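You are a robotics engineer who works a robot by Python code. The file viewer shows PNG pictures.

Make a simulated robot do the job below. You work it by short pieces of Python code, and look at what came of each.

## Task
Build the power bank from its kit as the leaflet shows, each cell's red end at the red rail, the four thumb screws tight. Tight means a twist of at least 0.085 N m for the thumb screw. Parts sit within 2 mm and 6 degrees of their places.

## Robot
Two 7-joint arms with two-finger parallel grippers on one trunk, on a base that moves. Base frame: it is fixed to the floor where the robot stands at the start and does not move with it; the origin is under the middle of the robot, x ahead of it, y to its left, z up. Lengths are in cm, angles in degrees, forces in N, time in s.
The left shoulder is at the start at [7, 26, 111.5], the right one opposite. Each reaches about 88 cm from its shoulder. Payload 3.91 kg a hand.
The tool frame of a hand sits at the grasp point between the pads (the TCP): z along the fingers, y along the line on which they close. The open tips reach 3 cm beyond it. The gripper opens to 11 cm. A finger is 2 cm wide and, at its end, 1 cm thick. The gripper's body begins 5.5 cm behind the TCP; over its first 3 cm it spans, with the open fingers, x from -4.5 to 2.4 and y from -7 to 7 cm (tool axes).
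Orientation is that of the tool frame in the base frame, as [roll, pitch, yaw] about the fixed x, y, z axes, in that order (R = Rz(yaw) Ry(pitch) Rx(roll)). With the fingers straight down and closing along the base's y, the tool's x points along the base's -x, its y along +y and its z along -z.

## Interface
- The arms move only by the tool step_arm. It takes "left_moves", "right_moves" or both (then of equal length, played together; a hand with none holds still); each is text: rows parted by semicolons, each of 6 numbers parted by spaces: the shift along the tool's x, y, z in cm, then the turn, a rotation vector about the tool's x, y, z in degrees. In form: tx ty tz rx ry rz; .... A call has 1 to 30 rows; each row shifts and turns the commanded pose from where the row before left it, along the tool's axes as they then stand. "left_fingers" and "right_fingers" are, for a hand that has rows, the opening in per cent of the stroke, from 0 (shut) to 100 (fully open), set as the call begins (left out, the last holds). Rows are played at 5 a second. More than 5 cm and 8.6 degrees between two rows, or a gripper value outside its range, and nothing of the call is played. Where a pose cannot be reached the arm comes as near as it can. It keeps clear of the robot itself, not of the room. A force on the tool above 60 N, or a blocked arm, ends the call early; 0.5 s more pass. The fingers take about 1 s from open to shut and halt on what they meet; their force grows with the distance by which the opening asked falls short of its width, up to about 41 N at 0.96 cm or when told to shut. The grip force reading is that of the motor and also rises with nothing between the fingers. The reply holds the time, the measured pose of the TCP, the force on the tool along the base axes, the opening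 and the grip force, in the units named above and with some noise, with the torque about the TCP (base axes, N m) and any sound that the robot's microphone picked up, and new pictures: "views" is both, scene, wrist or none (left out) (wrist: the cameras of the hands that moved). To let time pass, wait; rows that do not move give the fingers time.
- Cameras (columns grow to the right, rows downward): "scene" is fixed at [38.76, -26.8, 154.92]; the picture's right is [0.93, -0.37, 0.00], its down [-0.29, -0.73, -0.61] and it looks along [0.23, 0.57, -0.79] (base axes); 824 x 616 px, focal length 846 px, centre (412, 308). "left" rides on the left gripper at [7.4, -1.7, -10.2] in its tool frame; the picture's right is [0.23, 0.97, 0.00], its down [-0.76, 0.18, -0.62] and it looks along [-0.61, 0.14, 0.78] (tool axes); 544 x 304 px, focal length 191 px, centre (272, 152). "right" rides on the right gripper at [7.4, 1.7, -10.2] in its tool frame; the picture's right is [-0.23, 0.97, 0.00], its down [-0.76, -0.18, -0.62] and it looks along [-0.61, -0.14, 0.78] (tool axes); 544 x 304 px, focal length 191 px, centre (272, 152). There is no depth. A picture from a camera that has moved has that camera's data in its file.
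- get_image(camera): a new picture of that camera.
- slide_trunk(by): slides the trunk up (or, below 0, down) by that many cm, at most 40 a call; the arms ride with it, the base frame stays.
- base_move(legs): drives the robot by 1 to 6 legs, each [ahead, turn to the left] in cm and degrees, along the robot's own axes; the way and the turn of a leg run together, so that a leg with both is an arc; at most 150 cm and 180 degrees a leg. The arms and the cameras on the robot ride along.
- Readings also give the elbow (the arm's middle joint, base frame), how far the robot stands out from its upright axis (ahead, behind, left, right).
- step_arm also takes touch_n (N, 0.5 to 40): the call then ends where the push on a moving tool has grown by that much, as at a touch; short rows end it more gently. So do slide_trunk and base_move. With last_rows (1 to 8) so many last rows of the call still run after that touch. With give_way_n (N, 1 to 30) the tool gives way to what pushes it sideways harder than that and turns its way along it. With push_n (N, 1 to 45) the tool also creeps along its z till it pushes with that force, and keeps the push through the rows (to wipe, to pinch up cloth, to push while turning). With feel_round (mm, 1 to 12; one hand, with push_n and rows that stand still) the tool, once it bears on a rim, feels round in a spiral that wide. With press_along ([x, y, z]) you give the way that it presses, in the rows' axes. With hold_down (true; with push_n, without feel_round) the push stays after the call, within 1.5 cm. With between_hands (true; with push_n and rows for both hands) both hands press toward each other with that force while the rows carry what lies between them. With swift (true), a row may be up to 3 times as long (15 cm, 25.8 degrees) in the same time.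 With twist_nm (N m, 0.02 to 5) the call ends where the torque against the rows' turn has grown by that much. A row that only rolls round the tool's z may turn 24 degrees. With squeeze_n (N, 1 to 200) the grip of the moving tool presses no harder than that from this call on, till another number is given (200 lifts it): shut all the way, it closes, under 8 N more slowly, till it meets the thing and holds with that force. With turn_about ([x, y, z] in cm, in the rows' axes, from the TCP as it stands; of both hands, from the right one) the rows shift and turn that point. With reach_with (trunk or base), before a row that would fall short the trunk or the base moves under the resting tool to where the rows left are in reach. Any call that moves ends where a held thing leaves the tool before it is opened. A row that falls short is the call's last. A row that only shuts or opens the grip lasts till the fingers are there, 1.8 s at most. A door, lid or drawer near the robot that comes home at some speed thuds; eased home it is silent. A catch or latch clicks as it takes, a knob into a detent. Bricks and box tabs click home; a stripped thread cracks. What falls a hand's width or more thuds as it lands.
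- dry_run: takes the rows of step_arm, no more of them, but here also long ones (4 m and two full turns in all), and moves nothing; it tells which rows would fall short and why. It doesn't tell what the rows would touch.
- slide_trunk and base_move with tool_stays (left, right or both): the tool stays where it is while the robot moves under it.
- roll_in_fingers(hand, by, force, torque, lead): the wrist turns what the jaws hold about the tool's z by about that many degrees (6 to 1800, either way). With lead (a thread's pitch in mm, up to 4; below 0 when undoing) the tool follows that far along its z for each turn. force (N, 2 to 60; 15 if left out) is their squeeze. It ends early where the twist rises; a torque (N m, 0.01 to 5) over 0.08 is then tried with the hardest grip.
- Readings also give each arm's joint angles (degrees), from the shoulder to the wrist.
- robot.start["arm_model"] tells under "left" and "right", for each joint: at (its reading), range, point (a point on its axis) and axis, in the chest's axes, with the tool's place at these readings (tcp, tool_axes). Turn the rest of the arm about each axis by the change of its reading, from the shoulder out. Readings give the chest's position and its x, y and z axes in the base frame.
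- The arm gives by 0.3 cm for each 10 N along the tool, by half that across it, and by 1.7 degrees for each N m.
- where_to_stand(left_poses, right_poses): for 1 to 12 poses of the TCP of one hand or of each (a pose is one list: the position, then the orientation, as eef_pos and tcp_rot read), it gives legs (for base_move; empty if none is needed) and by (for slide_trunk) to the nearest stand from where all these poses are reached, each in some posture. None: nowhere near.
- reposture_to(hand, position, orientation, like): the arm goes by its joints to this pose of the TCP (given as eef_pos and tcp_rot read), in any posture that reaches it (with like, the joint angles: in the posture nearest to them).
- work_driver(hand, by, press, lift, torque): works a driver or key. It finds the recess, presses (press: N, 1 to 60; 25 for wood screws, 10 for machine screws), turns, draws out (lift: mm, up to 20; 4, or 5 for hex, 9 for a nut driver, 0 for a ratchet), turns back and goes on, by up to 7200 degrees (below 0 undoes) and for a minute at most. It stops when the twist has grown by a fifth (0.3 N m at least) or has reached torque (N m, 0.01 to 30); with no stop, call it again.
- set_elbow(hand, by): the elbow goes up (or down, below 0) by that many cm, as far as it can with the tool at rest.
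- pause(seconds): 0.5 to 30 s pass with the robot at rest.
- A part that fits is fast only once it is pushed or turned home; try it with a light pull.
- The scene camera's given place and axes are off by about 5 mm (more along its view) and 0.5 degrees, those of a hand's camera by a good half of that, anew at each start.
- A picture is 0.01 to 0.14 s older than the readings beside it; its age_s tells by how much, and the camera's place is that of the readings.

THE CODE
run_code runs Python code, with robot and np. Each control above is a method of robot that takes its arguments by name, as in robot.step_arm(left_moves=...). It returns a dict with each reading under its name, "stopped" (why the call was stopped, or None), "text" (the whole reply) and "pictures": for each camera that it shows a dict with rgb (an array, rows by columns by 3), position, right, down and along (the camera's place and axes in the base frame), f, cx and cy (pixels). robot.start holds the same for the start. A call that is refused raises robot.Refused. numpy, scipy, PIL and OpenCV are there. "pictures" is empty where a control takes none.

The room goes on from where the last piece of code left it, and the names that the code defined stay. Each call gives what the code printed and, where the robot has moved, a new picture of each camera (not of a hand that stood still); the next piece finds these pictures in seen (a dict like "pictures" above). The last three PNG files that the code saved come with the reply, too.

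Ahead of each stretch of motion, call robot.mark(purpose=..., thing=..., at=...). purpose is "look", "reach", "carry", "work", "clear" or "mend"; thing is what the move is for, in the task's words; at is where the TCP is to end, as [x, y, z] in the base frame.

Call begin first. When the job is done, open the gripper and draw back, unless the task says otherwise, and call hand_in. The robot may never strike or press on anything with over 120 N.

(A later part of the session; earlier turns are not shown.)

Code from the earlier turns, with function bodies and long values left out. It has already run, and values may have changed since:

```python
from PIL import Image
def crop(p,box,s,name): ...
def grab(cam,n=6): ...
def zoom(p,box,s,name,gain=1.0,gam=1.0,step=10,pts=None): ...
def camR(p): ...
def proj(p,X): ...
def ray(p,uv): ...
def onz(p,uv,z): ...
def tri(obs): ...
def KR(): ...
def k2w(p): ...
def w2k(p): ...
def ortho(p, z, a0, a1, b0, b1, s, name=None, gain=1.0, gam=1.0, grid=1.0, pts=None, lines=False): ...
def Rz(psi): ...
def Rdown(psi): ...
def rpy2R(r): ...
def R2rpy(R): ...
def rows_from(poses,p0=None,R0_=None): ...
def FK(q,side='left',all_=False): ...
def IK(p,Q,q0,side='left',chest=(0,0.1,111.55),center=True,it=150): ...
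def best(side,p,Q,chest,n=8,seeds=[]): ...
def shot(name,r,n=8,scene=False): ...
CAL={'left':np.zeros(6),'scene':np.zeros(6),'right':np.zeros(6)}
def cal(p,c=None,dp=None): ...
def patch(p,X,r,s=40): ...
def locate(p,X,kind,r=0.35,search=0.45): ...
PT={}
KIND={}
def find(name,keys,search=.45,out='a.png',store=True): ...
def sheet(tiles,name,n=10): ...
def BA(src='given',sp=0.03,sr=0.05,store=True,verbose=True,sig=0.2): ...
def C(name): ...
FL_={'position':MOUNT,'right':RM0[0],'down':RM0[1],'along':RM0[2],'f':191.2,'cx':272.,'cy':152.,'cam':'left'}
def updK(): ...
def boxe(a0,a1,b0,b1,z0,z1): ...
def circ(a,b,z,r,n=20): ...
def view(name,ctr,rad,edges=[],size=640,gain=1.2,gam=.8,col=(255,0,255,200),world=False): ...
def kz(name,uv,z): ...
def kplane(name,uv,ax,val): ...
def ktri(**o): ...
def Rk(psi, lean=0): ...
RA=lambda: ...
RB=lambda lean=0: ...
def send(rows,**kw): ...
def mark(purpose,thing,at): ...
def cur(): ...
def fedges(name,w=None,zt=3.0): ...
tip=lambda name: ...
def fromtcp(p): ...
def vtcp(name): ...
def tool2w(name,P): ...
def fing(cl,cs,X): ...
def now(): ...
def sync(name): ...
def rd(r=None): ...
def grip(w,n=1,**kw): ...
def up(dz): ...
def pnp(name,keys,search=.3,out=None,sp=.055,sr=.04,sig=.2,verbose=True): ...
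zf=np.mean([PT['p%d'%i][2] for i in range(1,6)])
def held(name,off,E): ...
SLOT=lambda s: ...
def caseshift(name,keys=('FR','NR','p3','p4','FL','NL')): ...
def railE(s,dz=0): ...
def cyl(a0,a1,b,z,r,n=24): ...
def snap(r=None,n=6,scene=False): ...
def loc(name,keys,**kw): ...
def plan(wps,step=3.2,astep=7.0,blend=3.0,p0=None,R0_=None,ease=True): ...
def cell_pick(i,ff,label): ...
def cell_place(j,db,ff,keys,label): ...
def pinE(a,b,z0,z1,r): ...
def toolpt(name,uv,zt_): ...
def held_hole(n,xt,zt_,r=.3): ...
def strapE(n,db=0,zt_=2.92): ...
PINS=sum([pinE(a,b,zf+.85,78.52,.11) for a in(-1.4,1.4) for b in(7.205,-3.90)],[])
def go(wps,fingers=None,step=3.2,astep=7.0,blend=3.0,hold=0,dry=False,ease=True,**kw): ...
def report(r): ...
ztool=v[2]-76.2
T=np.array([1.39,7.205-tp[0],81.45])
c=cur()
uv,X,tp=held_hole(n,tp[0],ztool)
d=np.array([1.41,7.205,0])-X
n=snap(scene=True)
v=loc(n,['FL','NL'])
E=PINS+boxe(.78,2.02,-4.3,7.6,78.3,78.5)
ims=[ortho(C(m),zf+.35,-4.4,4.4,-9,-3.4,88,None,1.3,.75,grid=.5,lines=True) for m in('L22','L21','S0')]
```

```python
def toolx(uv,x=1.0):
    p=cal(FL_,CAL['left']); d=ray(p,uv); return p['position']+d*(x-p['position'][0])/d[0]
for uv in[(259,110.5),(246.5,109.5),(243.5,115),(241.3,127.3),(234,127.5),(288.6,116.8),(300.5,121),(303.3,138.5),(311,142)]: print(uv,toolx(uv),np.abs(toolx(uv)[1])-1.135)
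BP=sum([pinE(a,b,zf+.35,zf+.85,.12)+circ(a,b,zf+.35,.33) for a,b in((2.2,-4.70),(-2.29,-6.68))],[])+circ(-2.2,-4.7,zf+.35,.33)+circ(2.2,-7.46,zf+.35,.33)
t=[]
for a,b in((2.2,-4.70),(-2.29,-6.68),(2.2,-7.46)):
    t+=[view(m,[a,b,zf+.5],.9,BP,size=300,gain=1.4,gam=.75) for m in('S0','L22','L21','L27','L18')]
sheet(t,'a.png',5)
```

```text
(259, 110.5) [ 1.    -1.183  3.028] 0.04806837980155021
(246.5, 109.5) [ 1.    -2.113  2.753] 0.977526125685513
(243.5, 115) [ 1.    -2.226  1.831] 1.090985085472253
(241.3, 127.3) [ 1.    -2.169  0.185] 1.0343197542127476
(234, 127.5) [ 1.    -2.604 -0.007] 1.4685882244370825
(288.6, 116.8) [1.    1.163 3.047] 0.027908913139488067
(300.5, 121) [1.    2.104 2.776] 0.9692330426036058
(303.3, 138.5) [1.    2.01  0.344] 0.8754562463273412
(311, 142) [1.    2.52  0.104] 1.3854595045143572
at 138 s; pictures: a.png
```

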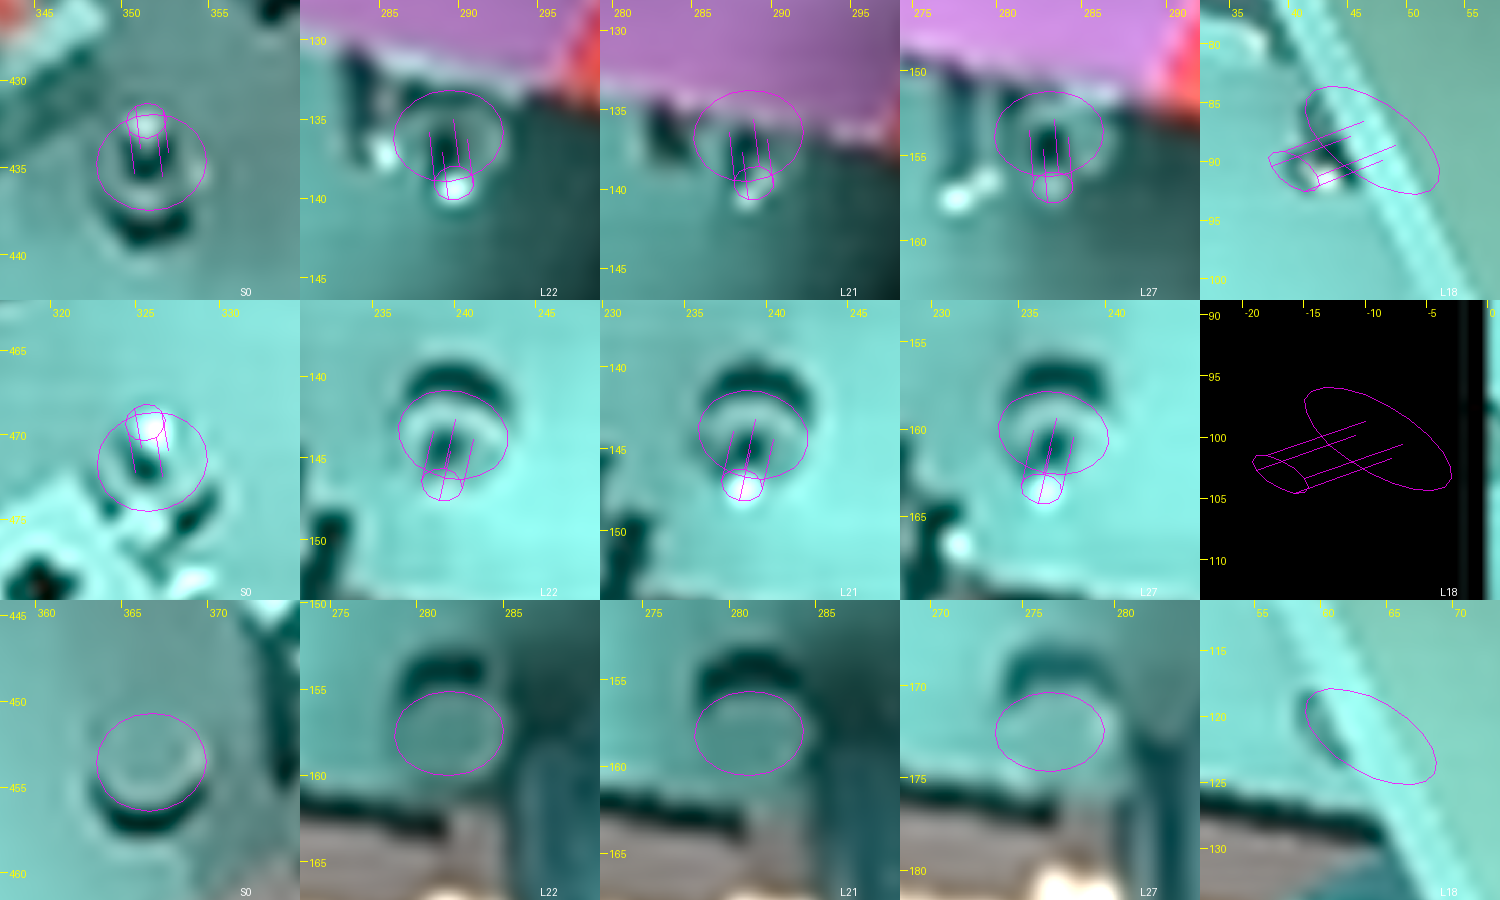

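```python
c=cur(); T=np.array([-0.16,14.88,78.9])
mark('reach','circuit board',T)
go([(c+[0,.3,1.6],None)],step=1.0,ease=False)
go([([1.0,4.5,83.8],None),(T+[0,0,4.8],None),(T+[0,0,.05],RA())],fingers=6.4,blend=2,step=2.6,hold=1)
n=snap(scene=True)
PT['bF']=k2w([2.03,15.93,76.02]);PT['bN']=k2w([-2.46,13.95,76.02])
v=loc(n,['bF','lidNL'],out='b.png'); print(v-T)
BE=lambda a,b,z:boxe(a-2.7,a+2.7,b-1.8,b+1.8,z-.16,z)+circ(a+2.19,b+1.38,z,.17)+circ(a-2.3,b-.6,z,.17)
E=[tuple(k2w(e)) for e in BE(-.16,14.55,76.02)]
sheet([view(n,tool2w(n,[0,0,3]),4.5,fedges(n)+E,world=True,size=760),view('S'+n,tool2w(n,[0,0,3]),4.5,fedges(n)+E,world=True,size=760)],'a.png',2)
```

```text
t 138.6 kit [ 1.49  1.92 83.15] aim [ 1.41  2.   83.1 ] drot [ 0.   0.1 -0.2] F [0.  0.  0.4] T [ 0.02  0.04 -0.02] w 1.68 g 0.1 | None []
t 141.3 kit [-0.05 14.87 78.94] aim [-0.16 14.88 78.95] drot [ 0.   0.1 -0.1] F [-0.2 -0.5  0.8] T [-0.01  0.01  0.02] w 6.4 g 0.0 | None []
L59 dp [-0.058 -0.055  0.118 -0.01  -0.004  0.015] vtcp [-0.15  14.868 79.038] aim [-0.16 14.88 78.95] {'bF': (np.float64(-1.1), np.float64(2.3))}
[ 0.01  -0.012  0.138]
at 141 s; pictures: scene, left, b.png, a.png
```

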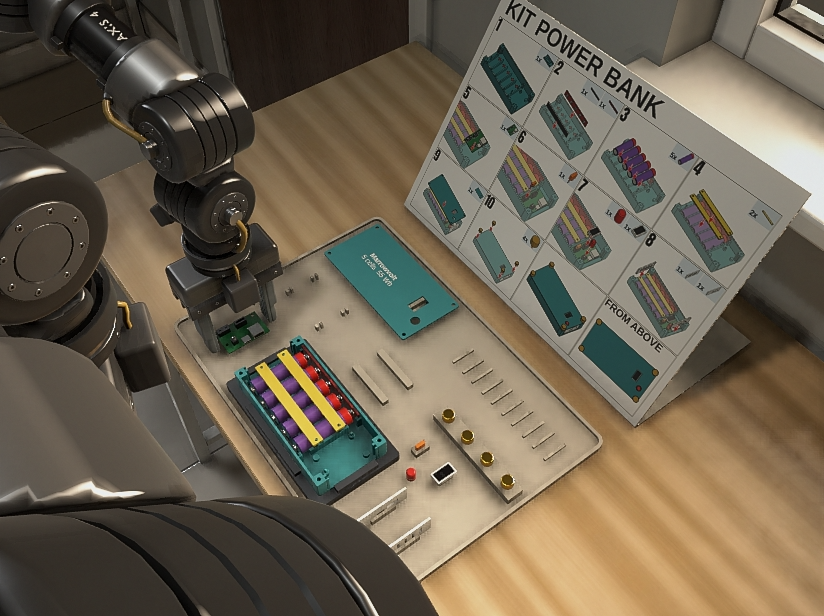

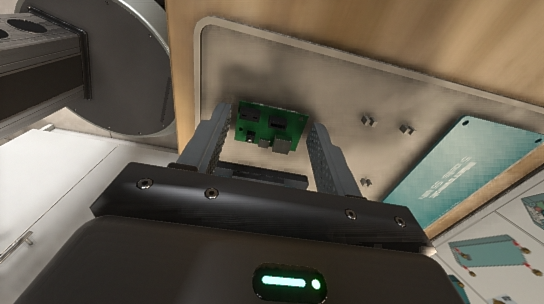

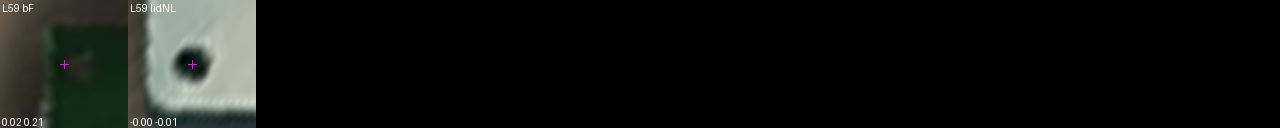

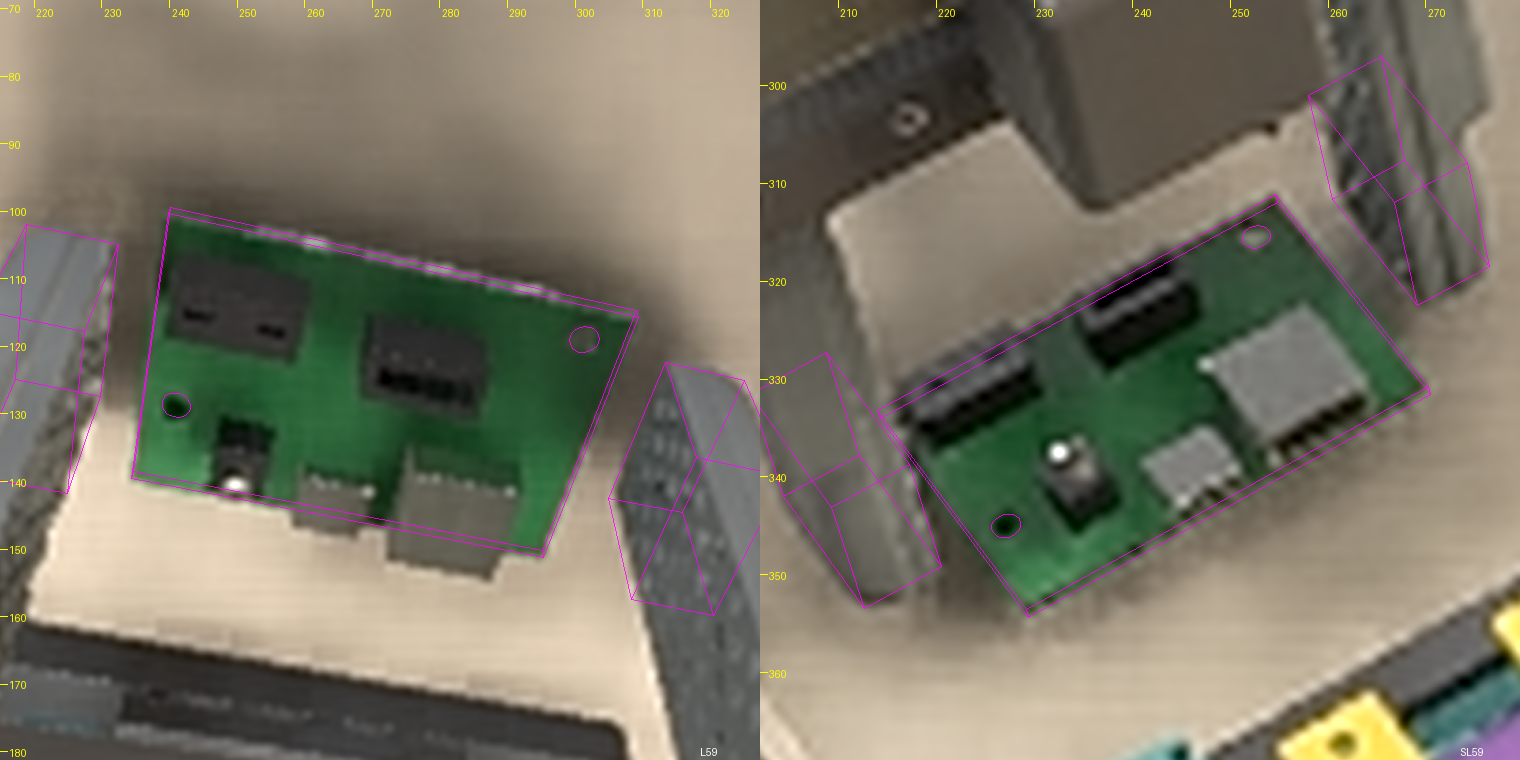

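```python
sync(n); c=cur()
go([([-.16,14.87,78.92],None)],fingers=0,hold=1)
n=snap(scene=True); nb=n; v=loc(n,['bN','lidNL'],out='b.png'); print(v)
T=np.array([0,-5.76,79.8]); mark('carry','circuit board',T); c=cur()
go([([c[0],c[1],83.8],None),(T+[0,-.18,4.0],None),(T+[0,-.18,2.4],None)],blend=2.2,step=3.0,hold=1)
n=snap(scene=True); print(w2k(vtcp(n)[0]),caseshift('S'+n,('FR','NR')))
t=w2k(vtcp(n)[0]); E=BE(t[0],t[1]-.32,t[2]-2.9)+BP+boxe(.78,2.02,-4.3,7.6,78.3,78.5)+boxe(-2.04,-.8,-4.3,7.6,78.3,78.5)
sheet([view(n,[0,-5.5,79],4.5,E,size=760),view('S'+n,[0,-6,79],4.5,E,size=760)],'a.png',2)
```

```text
t 142.4 kit [-0.27 14.79 78.92] aim [-0.16 14.87 78.92] drot [ 0.   0.1 -0.1] F [ 0.7 -0.5  0.5] T [-0.02 -0.03 -0.01] w 5.37 g 23.6 | None []
L60 dp [-0.069  0.007  0.069  0.008 -0.015 -0.029] vtcp [-0.241 14.883 78.89 ] aim [-0.16 14.87 78.92] {'bN': (np.float64(-0.1), np.float64(-1.2)), 'lidNL': (np.float64(0.1), np.float64(0.4))}
[-0.241 14.883 78.89 ]
t 146.2 kit [ 0.03 -6.05 82.07] aim [-0.   -5.94 82.2 ] drot [ 0.   0.1 -0.2] F [ 0.5 -0.9 -1.1] T [ 0.01 -0.03  0.  ] w 5.34 g 23.2 | None []
[ 0.044 -6.006 82.068] {'FR': array([-0.043,  0.032]), 'NR': array([-0.039,  0.037])}
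at 146 s; pictures: scene, left, b.png, a.png
```

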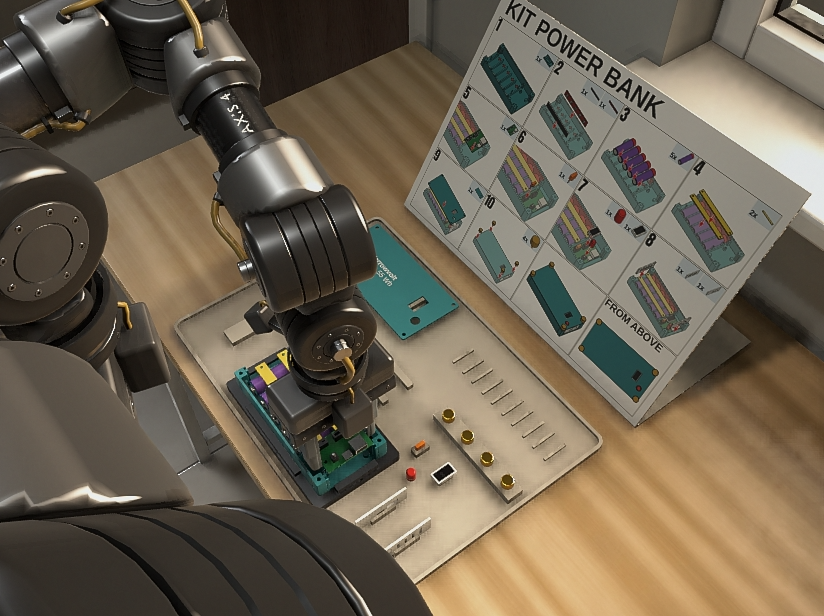

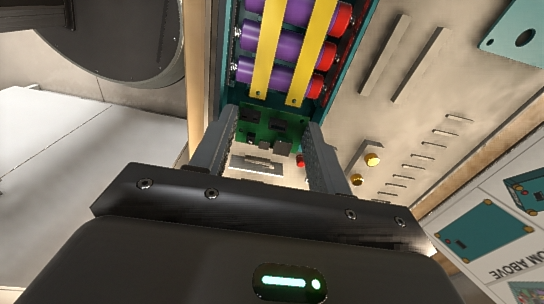

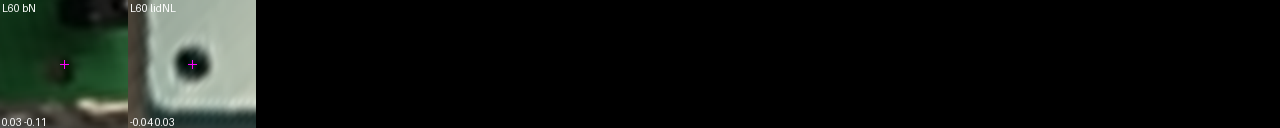

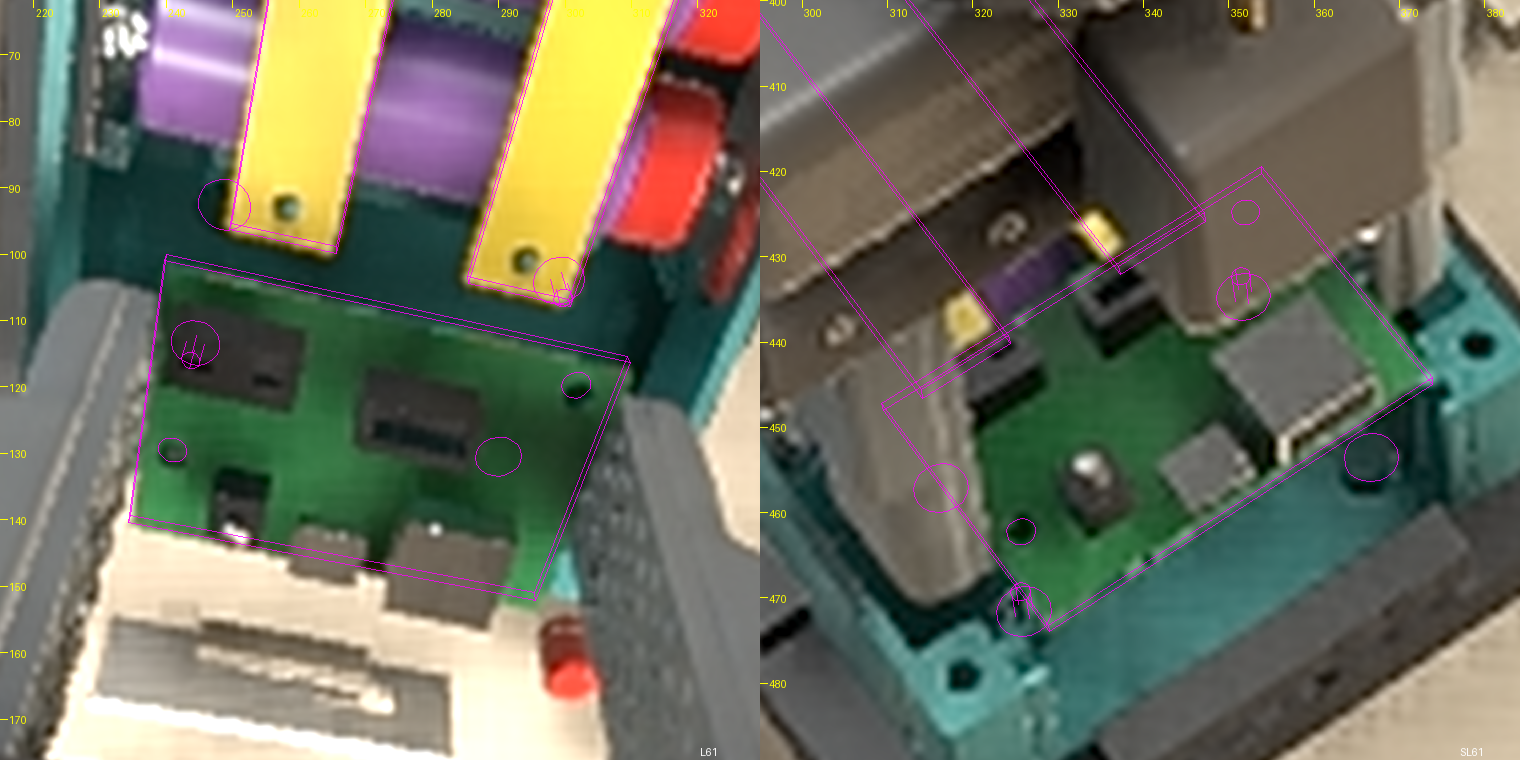

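```python
PT['pnR']=k2w([-1.41,-3.90,78.5]);PT['pfR']=k2w([1.41,-3.90,78.5]);KIND['pnR']=KIND['pfR']=('dark',.3)
v=loc(n,['pnR','pfR','lidNR','lidBtn'],out='b.png')
z=v[2]-2.85
ims=[ortho(C(m),z,-4.2,4.2,-9,-3,110,None,1.5,.7,grid=.5,lines=True) for m in(n,'S'+n)]
Image.fromarray(np.hstack(ims)).save('a.png'); print(z)
```

```text
L61 dp [ 0.071  0.033 -0.031 -0.008  0.019  0.061] vtcp [ 0.125 -5.99  82.036] aim [-0.   -5.94 82.2 ] {'pfR': (np.float64(0.2), np.float64(0.6))}
79.18639569582287
at 146 s; pictures: b.png, a.png
```

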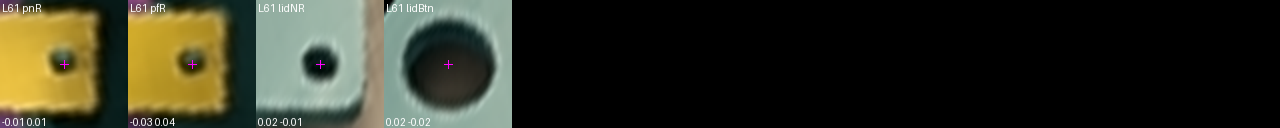

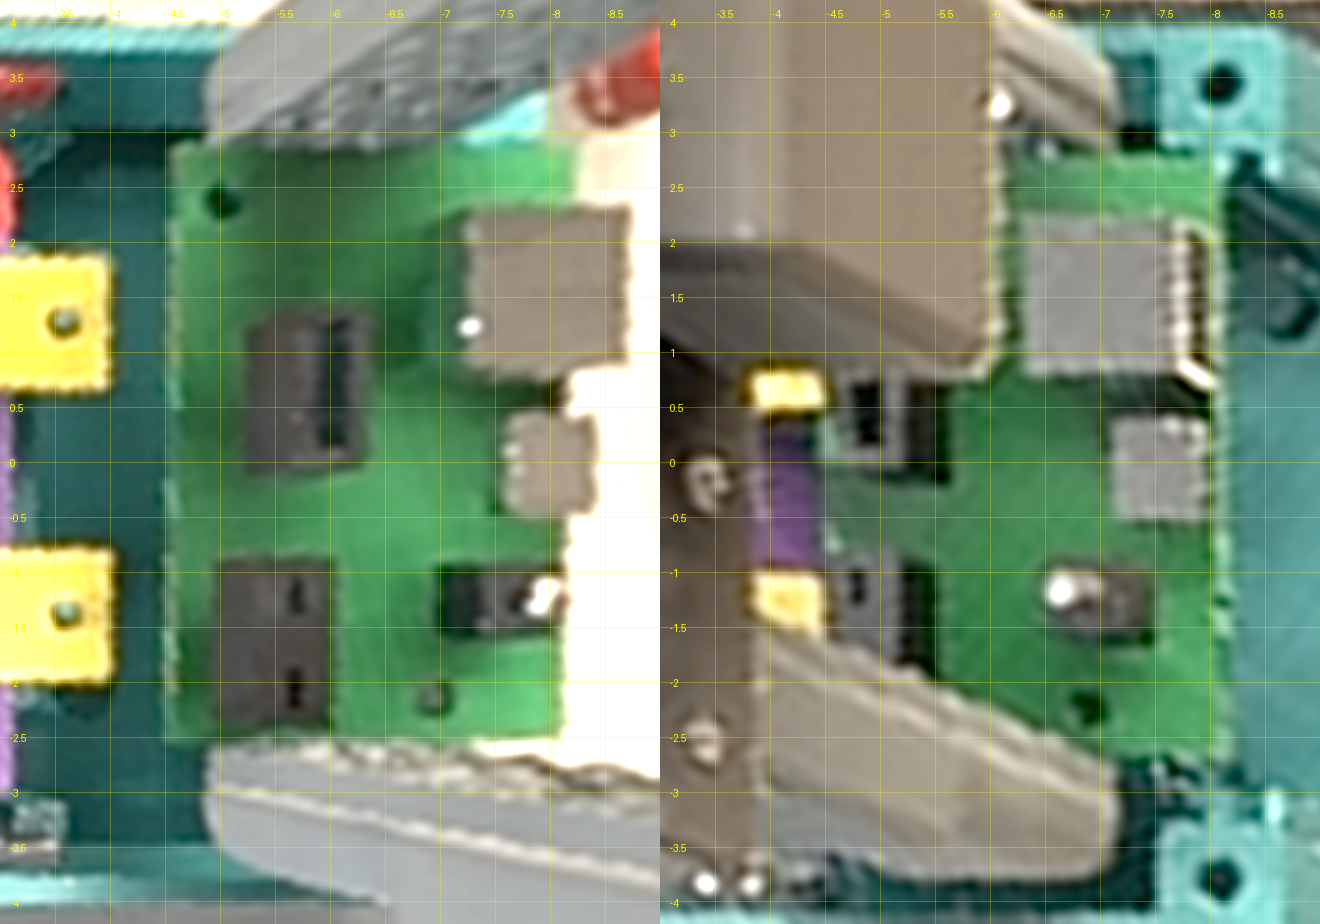

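```python
sync(n); c=cur(); G=c+[-.12,.255,0]
r=go([([G[0],c[1]+.08,81.85],None),([G[0],c[1]+.08,81.05],None),([G[0],G[1],80.75],None),([G[0],G[1],80.5],None)],step=.3,blend=.1,ease=False,touch_n=4,hold=1)
n=snap(scene=True); v=loc(n,['pnR','pfR','lidNR','lidBtn']); print(caseshift('S'+n,('FR','NR')))
z=v[2]-2.85
ims=[ortho(C(m),z,-4.2,4.2,-9,-3,110,None,1.5,.7,grid=.5,lines=True,pts=[(2.2,-4.7),(-2.29,-6.68)]) for m in(n,'S'+n)]
Image.fromarray(np.hstack(ims)).save('a.png'); print(z)
```

```text
t 147.6 kit [-0.22 -5.99 81.57] aim [ 0.   -5.74 80.5 ] drot [ 0.   0.1 -0.1] F [-0.7  0.6  0.2] T [-0.01 -0.03 -0.01] w 5.34 g 23.3 | TOUCH stopped in row 4 ( []
L62 dp [ 0.125  0.057 -0.103 -0.002  0.002 -0.014] vtcp [-0.07  -5.911 81.457] aim [ 0.005 -5.91  81.568] {'pnR': (np.float64(0.0), np.float64(-0.4)), 'lidNR': (np.float64(0.1), np.float64(-1.2)), 'lidBtn': (np.float64(-10.2), np.float64(4.0))}
{'FR': array([-0.041,  0.03 ]), 'NR': array([-0.041,  0.035])}
78.60737752348413
at 149 s; pictures: scene, left, a.png
```

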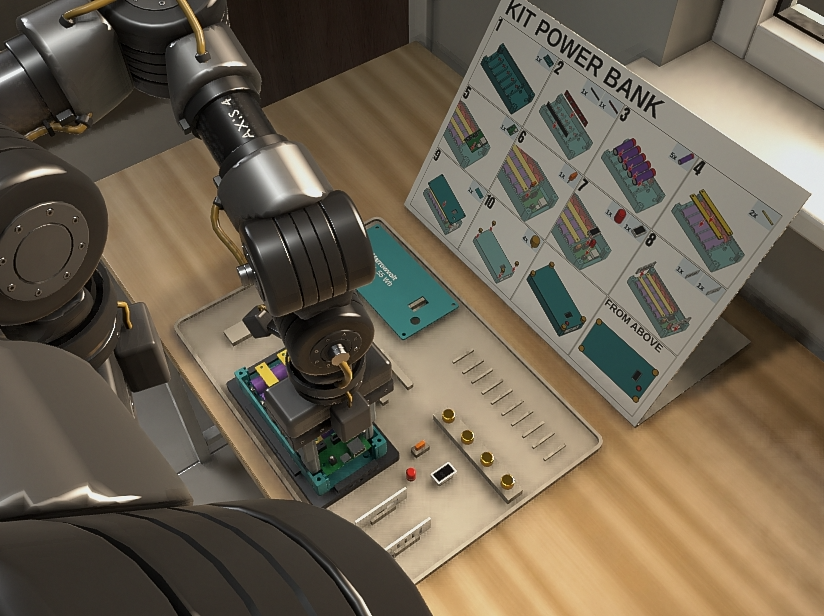

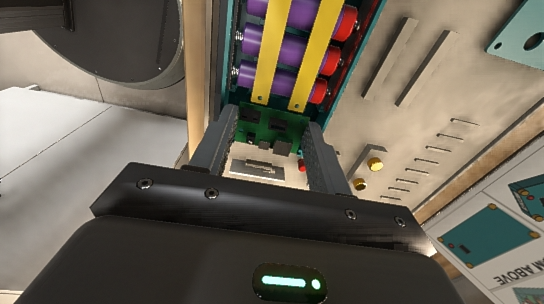

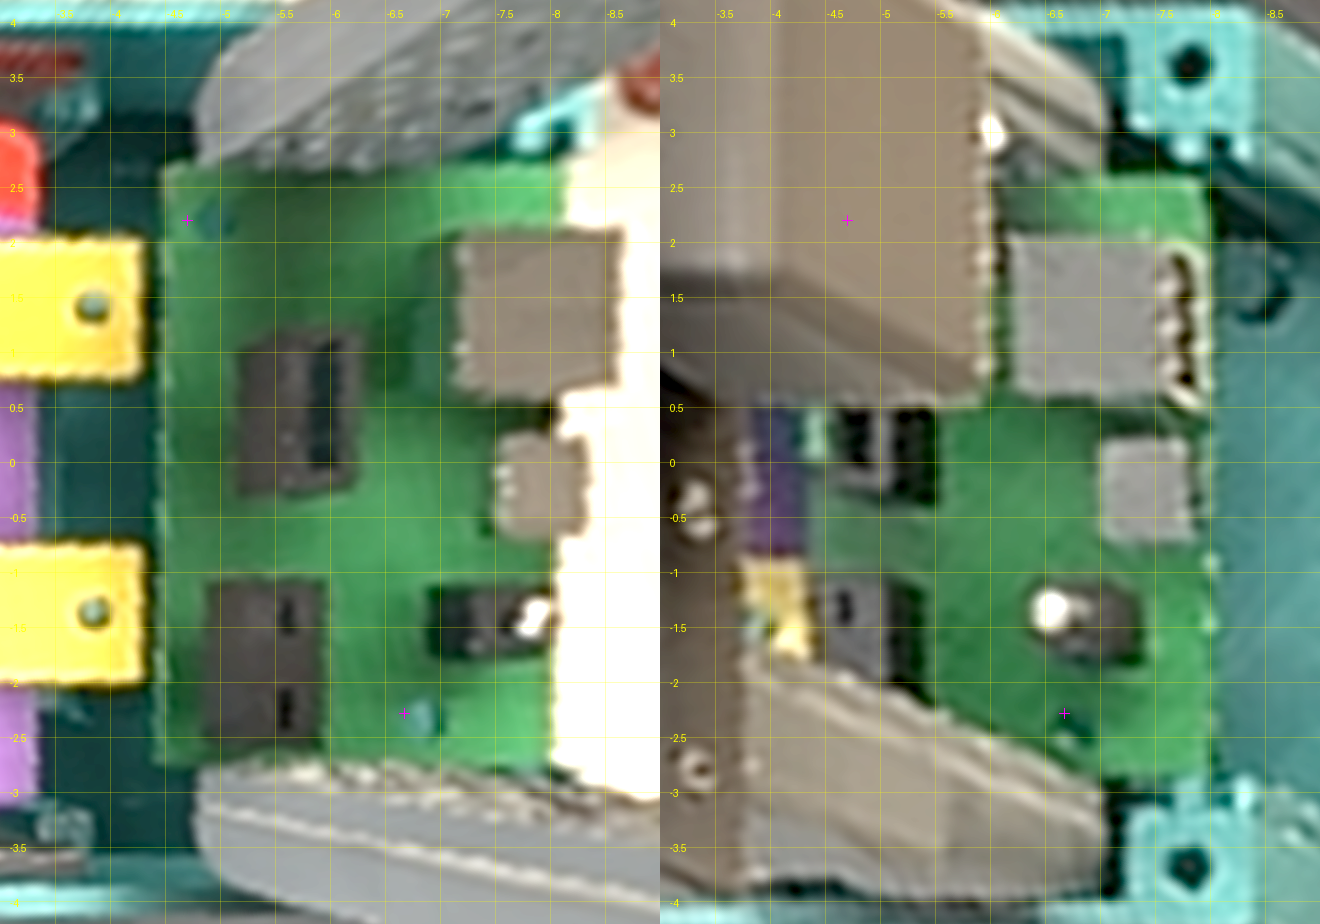

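```python
c=cur(); mark('mend','circuit board',[0,-5.75,80.5]); A=c[0]+.09
r=go([([A,c[1],81.75],None),([A,c[1],81.05],None),([A,c[1]+.15,80.75],None),([A,c[1]+.15,80.5],None)],step=.25,blend=.05,ease=False,touch_n=4,hold=1)
n=snap(scene=True); v=loc(n,['pnR','pfR']); print(caseshift('S'+n,('FR','NR')))
z=v[2]-2.85
ims=[ortho(C(m),z,-4.2,4.2,-9,-3,110,None,1.5,.7,grid=.5,lines=True,pts=[(2.2,-4.7),(-2.29,-6.68)]) for m in(n,'S'+n)]
Image.fromarray(np.hstack(ims)).save('a.png'); print(z)
```

```text
t 150.7 kit [-0.04 -5.69 80.54] aim [ 0.1  -5.76 80.5 ] drot [ 0.   0.2 -0.2] F [-0.5 -0.9 -0.6] T [ 0.    0.02 -0.01] w 5.34 g 23.5 | None []
L63 dp [ 0.175  0.048  0.04   0.004 -0.023  0.007] vtcp [ 0.134 -5.718 80.553] aim [ 0.095 -5.76  80.5  ] {}
{'FR': array([-0.039,  0.037]), 'NR': array([-0.042,  0.03 ])}
77.703366444083
at 151 s; pictures: scene, left, a.png
```

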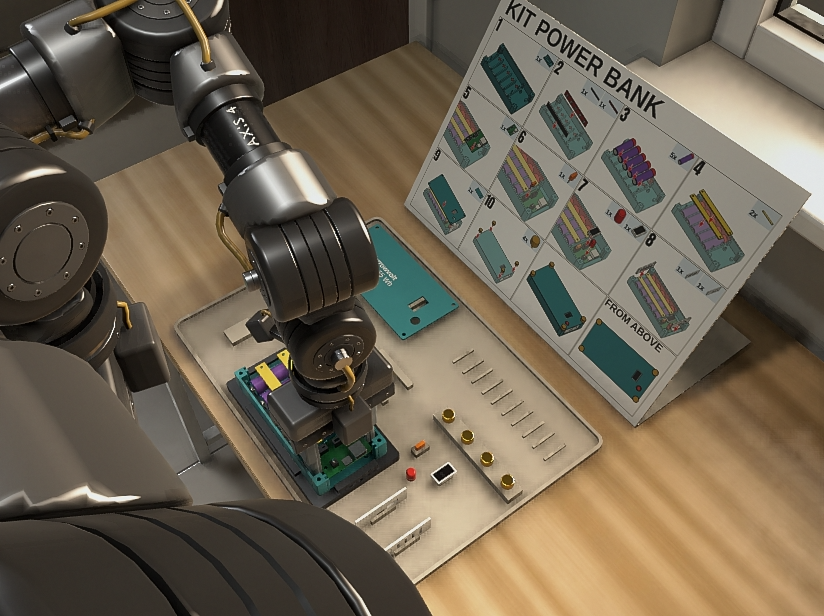

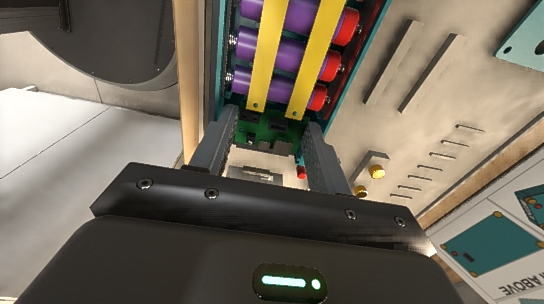

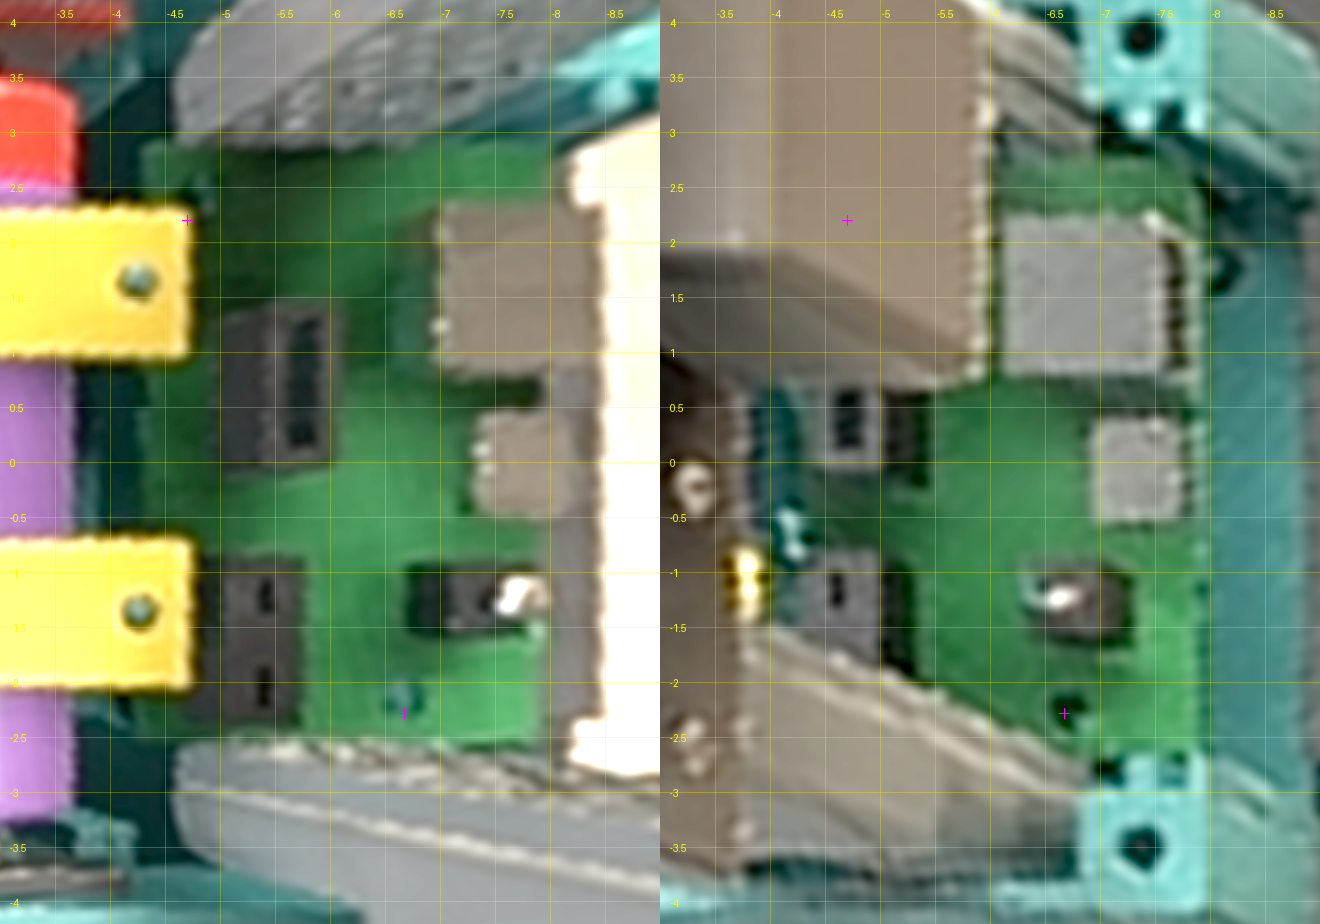

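```python
c=cur(); mark('carry','circuit board',[0,-5.73,79.8])
r=go([(c+[-.08,.03,-.05],None),(c+[-.08,.03,-1.0],None)],step=.12,blend=.02,ease=False,touch_n=5)
n=snap(scene=True); v=loc(n,['pnR','pfR']); print(caseshift('S'+n,('FR','NR')))
z=v[2]-2.85
ims=[ortho(C(m),z,-4.2,4.2,-9,-3,110,None,1.5,.7,grid=.5,lines=True,pts=[(2.2,-4.7),(-2.29,-6.68)]) for m in(n,'S'+n)]
Image.fromarray(np.hstack(ims)).save('a.png'); print(z)
```

```text
t 153.1 kit [-0.21 -5.73 79.89] aim [ 0.02 -5.73 79.5 ] drot [ 0.   0.2 -0.1] F [ 0.5 -0.2  1.7] T [-0.03  0.05 -0.01] w 5.34 g 23.1 | TOUCH stopped in row 9 ( []
L64 dp [ 0.16   0.011  0.007  0.001 -0.02   0.002] vtcp [ 0.003 -5.761 79.873] aim [ 0.015 -5.73  79.891] {'pnR': (np.float64(0.5), np.float64(-0.2)), 'pfR': (np.float64(-0.1), np.float64(0.4))}
{'FR': array([-0.04 ,  0.037]), 'NR': array([-0.043,  0.034])}
77.02316637953963
at 155 s; pictures: scene, left, a.png
```

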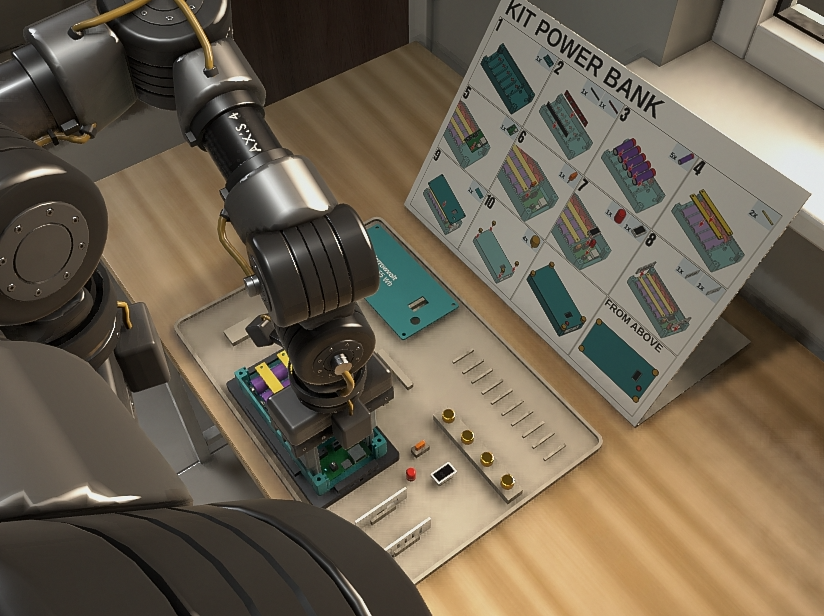

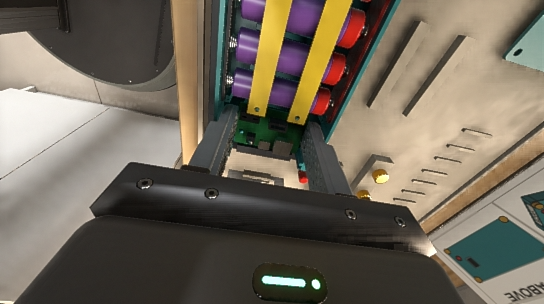

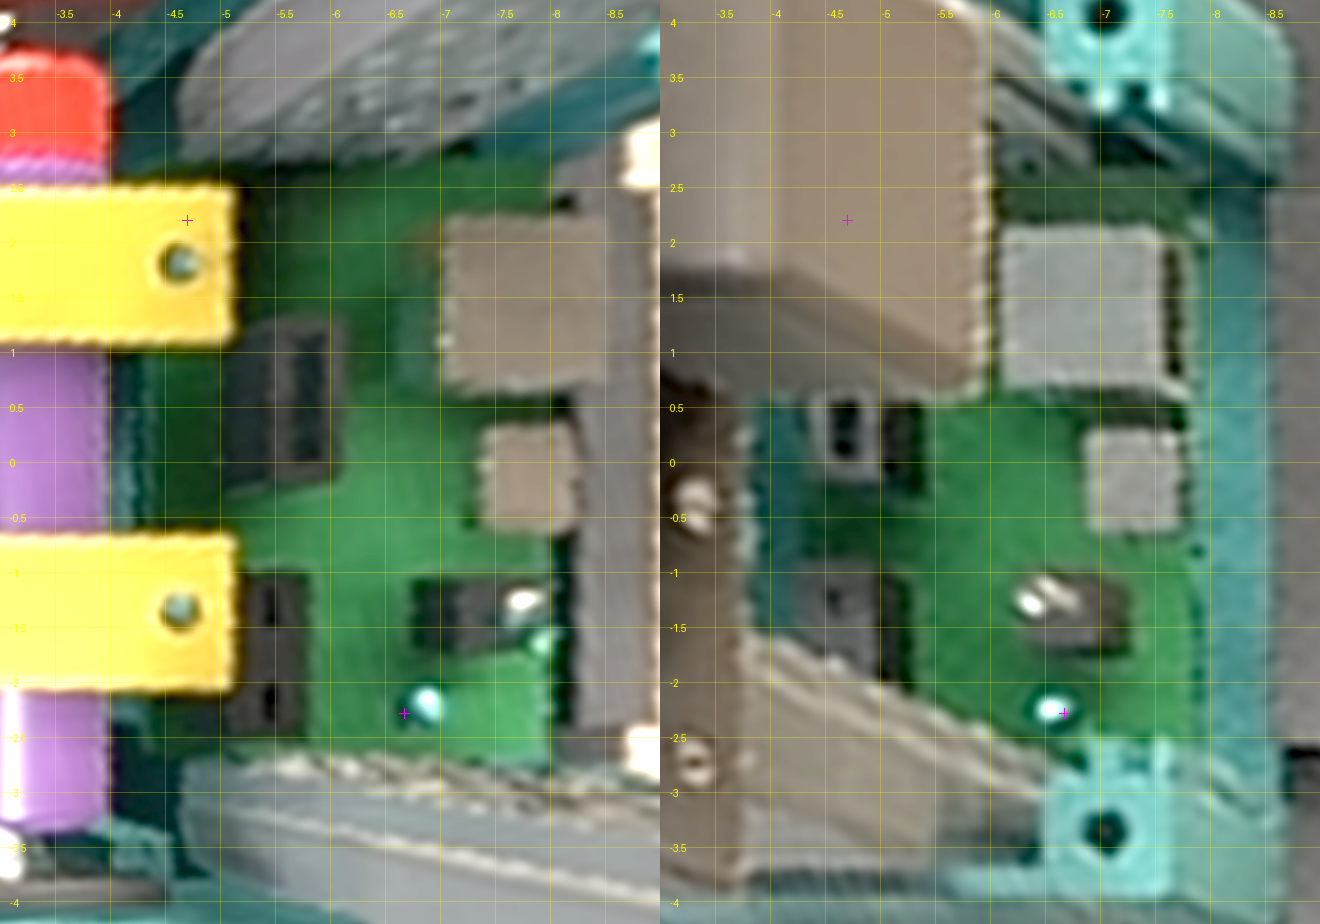

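```python
c=cur(); mark('clear','circuit board',c+[0,0,3])
grip(5.68,1)
go([(c+[0,0,3.2],None)],step=1.2)
n=snap(scene=True); v=loc(n,['pnR','pfR','NR','FR'],out='c.png'); nbd=n
ims=[ortho(C(m),77.02,-4.2,4.2,-9,-3,110,None,1.5,.7,grid=.5,lines=True,pts=[(2.2,-4.7),(-2.29,-6.68)]) for m in(n,'S'+n)]
Image.fromarray(np.hstack(ims)).save('a.png')
t=[]
for ctr in([7.4,-9.8,76],[4.8,-11.9,76],[7.5,-13.7,76]):
    t+=[view(m,ctr,1.8,size=375,gain=1.1,gam=.85) for m in('S0','L18','L23','L33')]
sheet(t,'b.png',4)
```

```text
t 155.5 kit [-0.18 -5.72 79.88] aim [ 0.02 -5.73 79.89] drot [ 0.   0.2 -0.1] F [ 0.3 -0.3  0. ] T [ 0.01 -0.   -0.02] w 5.64 g 0.1 | None ['left_mean force: [0.13, -0.17, 0.33]']
t 156.9 kit [-0.3  -5.74 82.94] aim [ 0.02 -5.73 83.09] drot [ 0.   0.2 -0.2] F [ 0.2 -0.5  0. ] T [-0.02  0.01  0.  ] w 5.64 g 0.1 | None []
L65 dp [ 0.215 -0.006 -0.078  0.011 -0.026  0.006] vtcp [ 0.008 -5.787 82.867] aim [ 0.015 -5.73  83.091] {'pfR': (np.float64(0.5), np.float64(0.7)), 'NR': (np.float64(0.6), np.float64(-0.3)), 'FR': (np.float64(-0.7), np.float64(-2.9))}
at 157 s; pictures: scene, left, c.png, a.png, b.png
```

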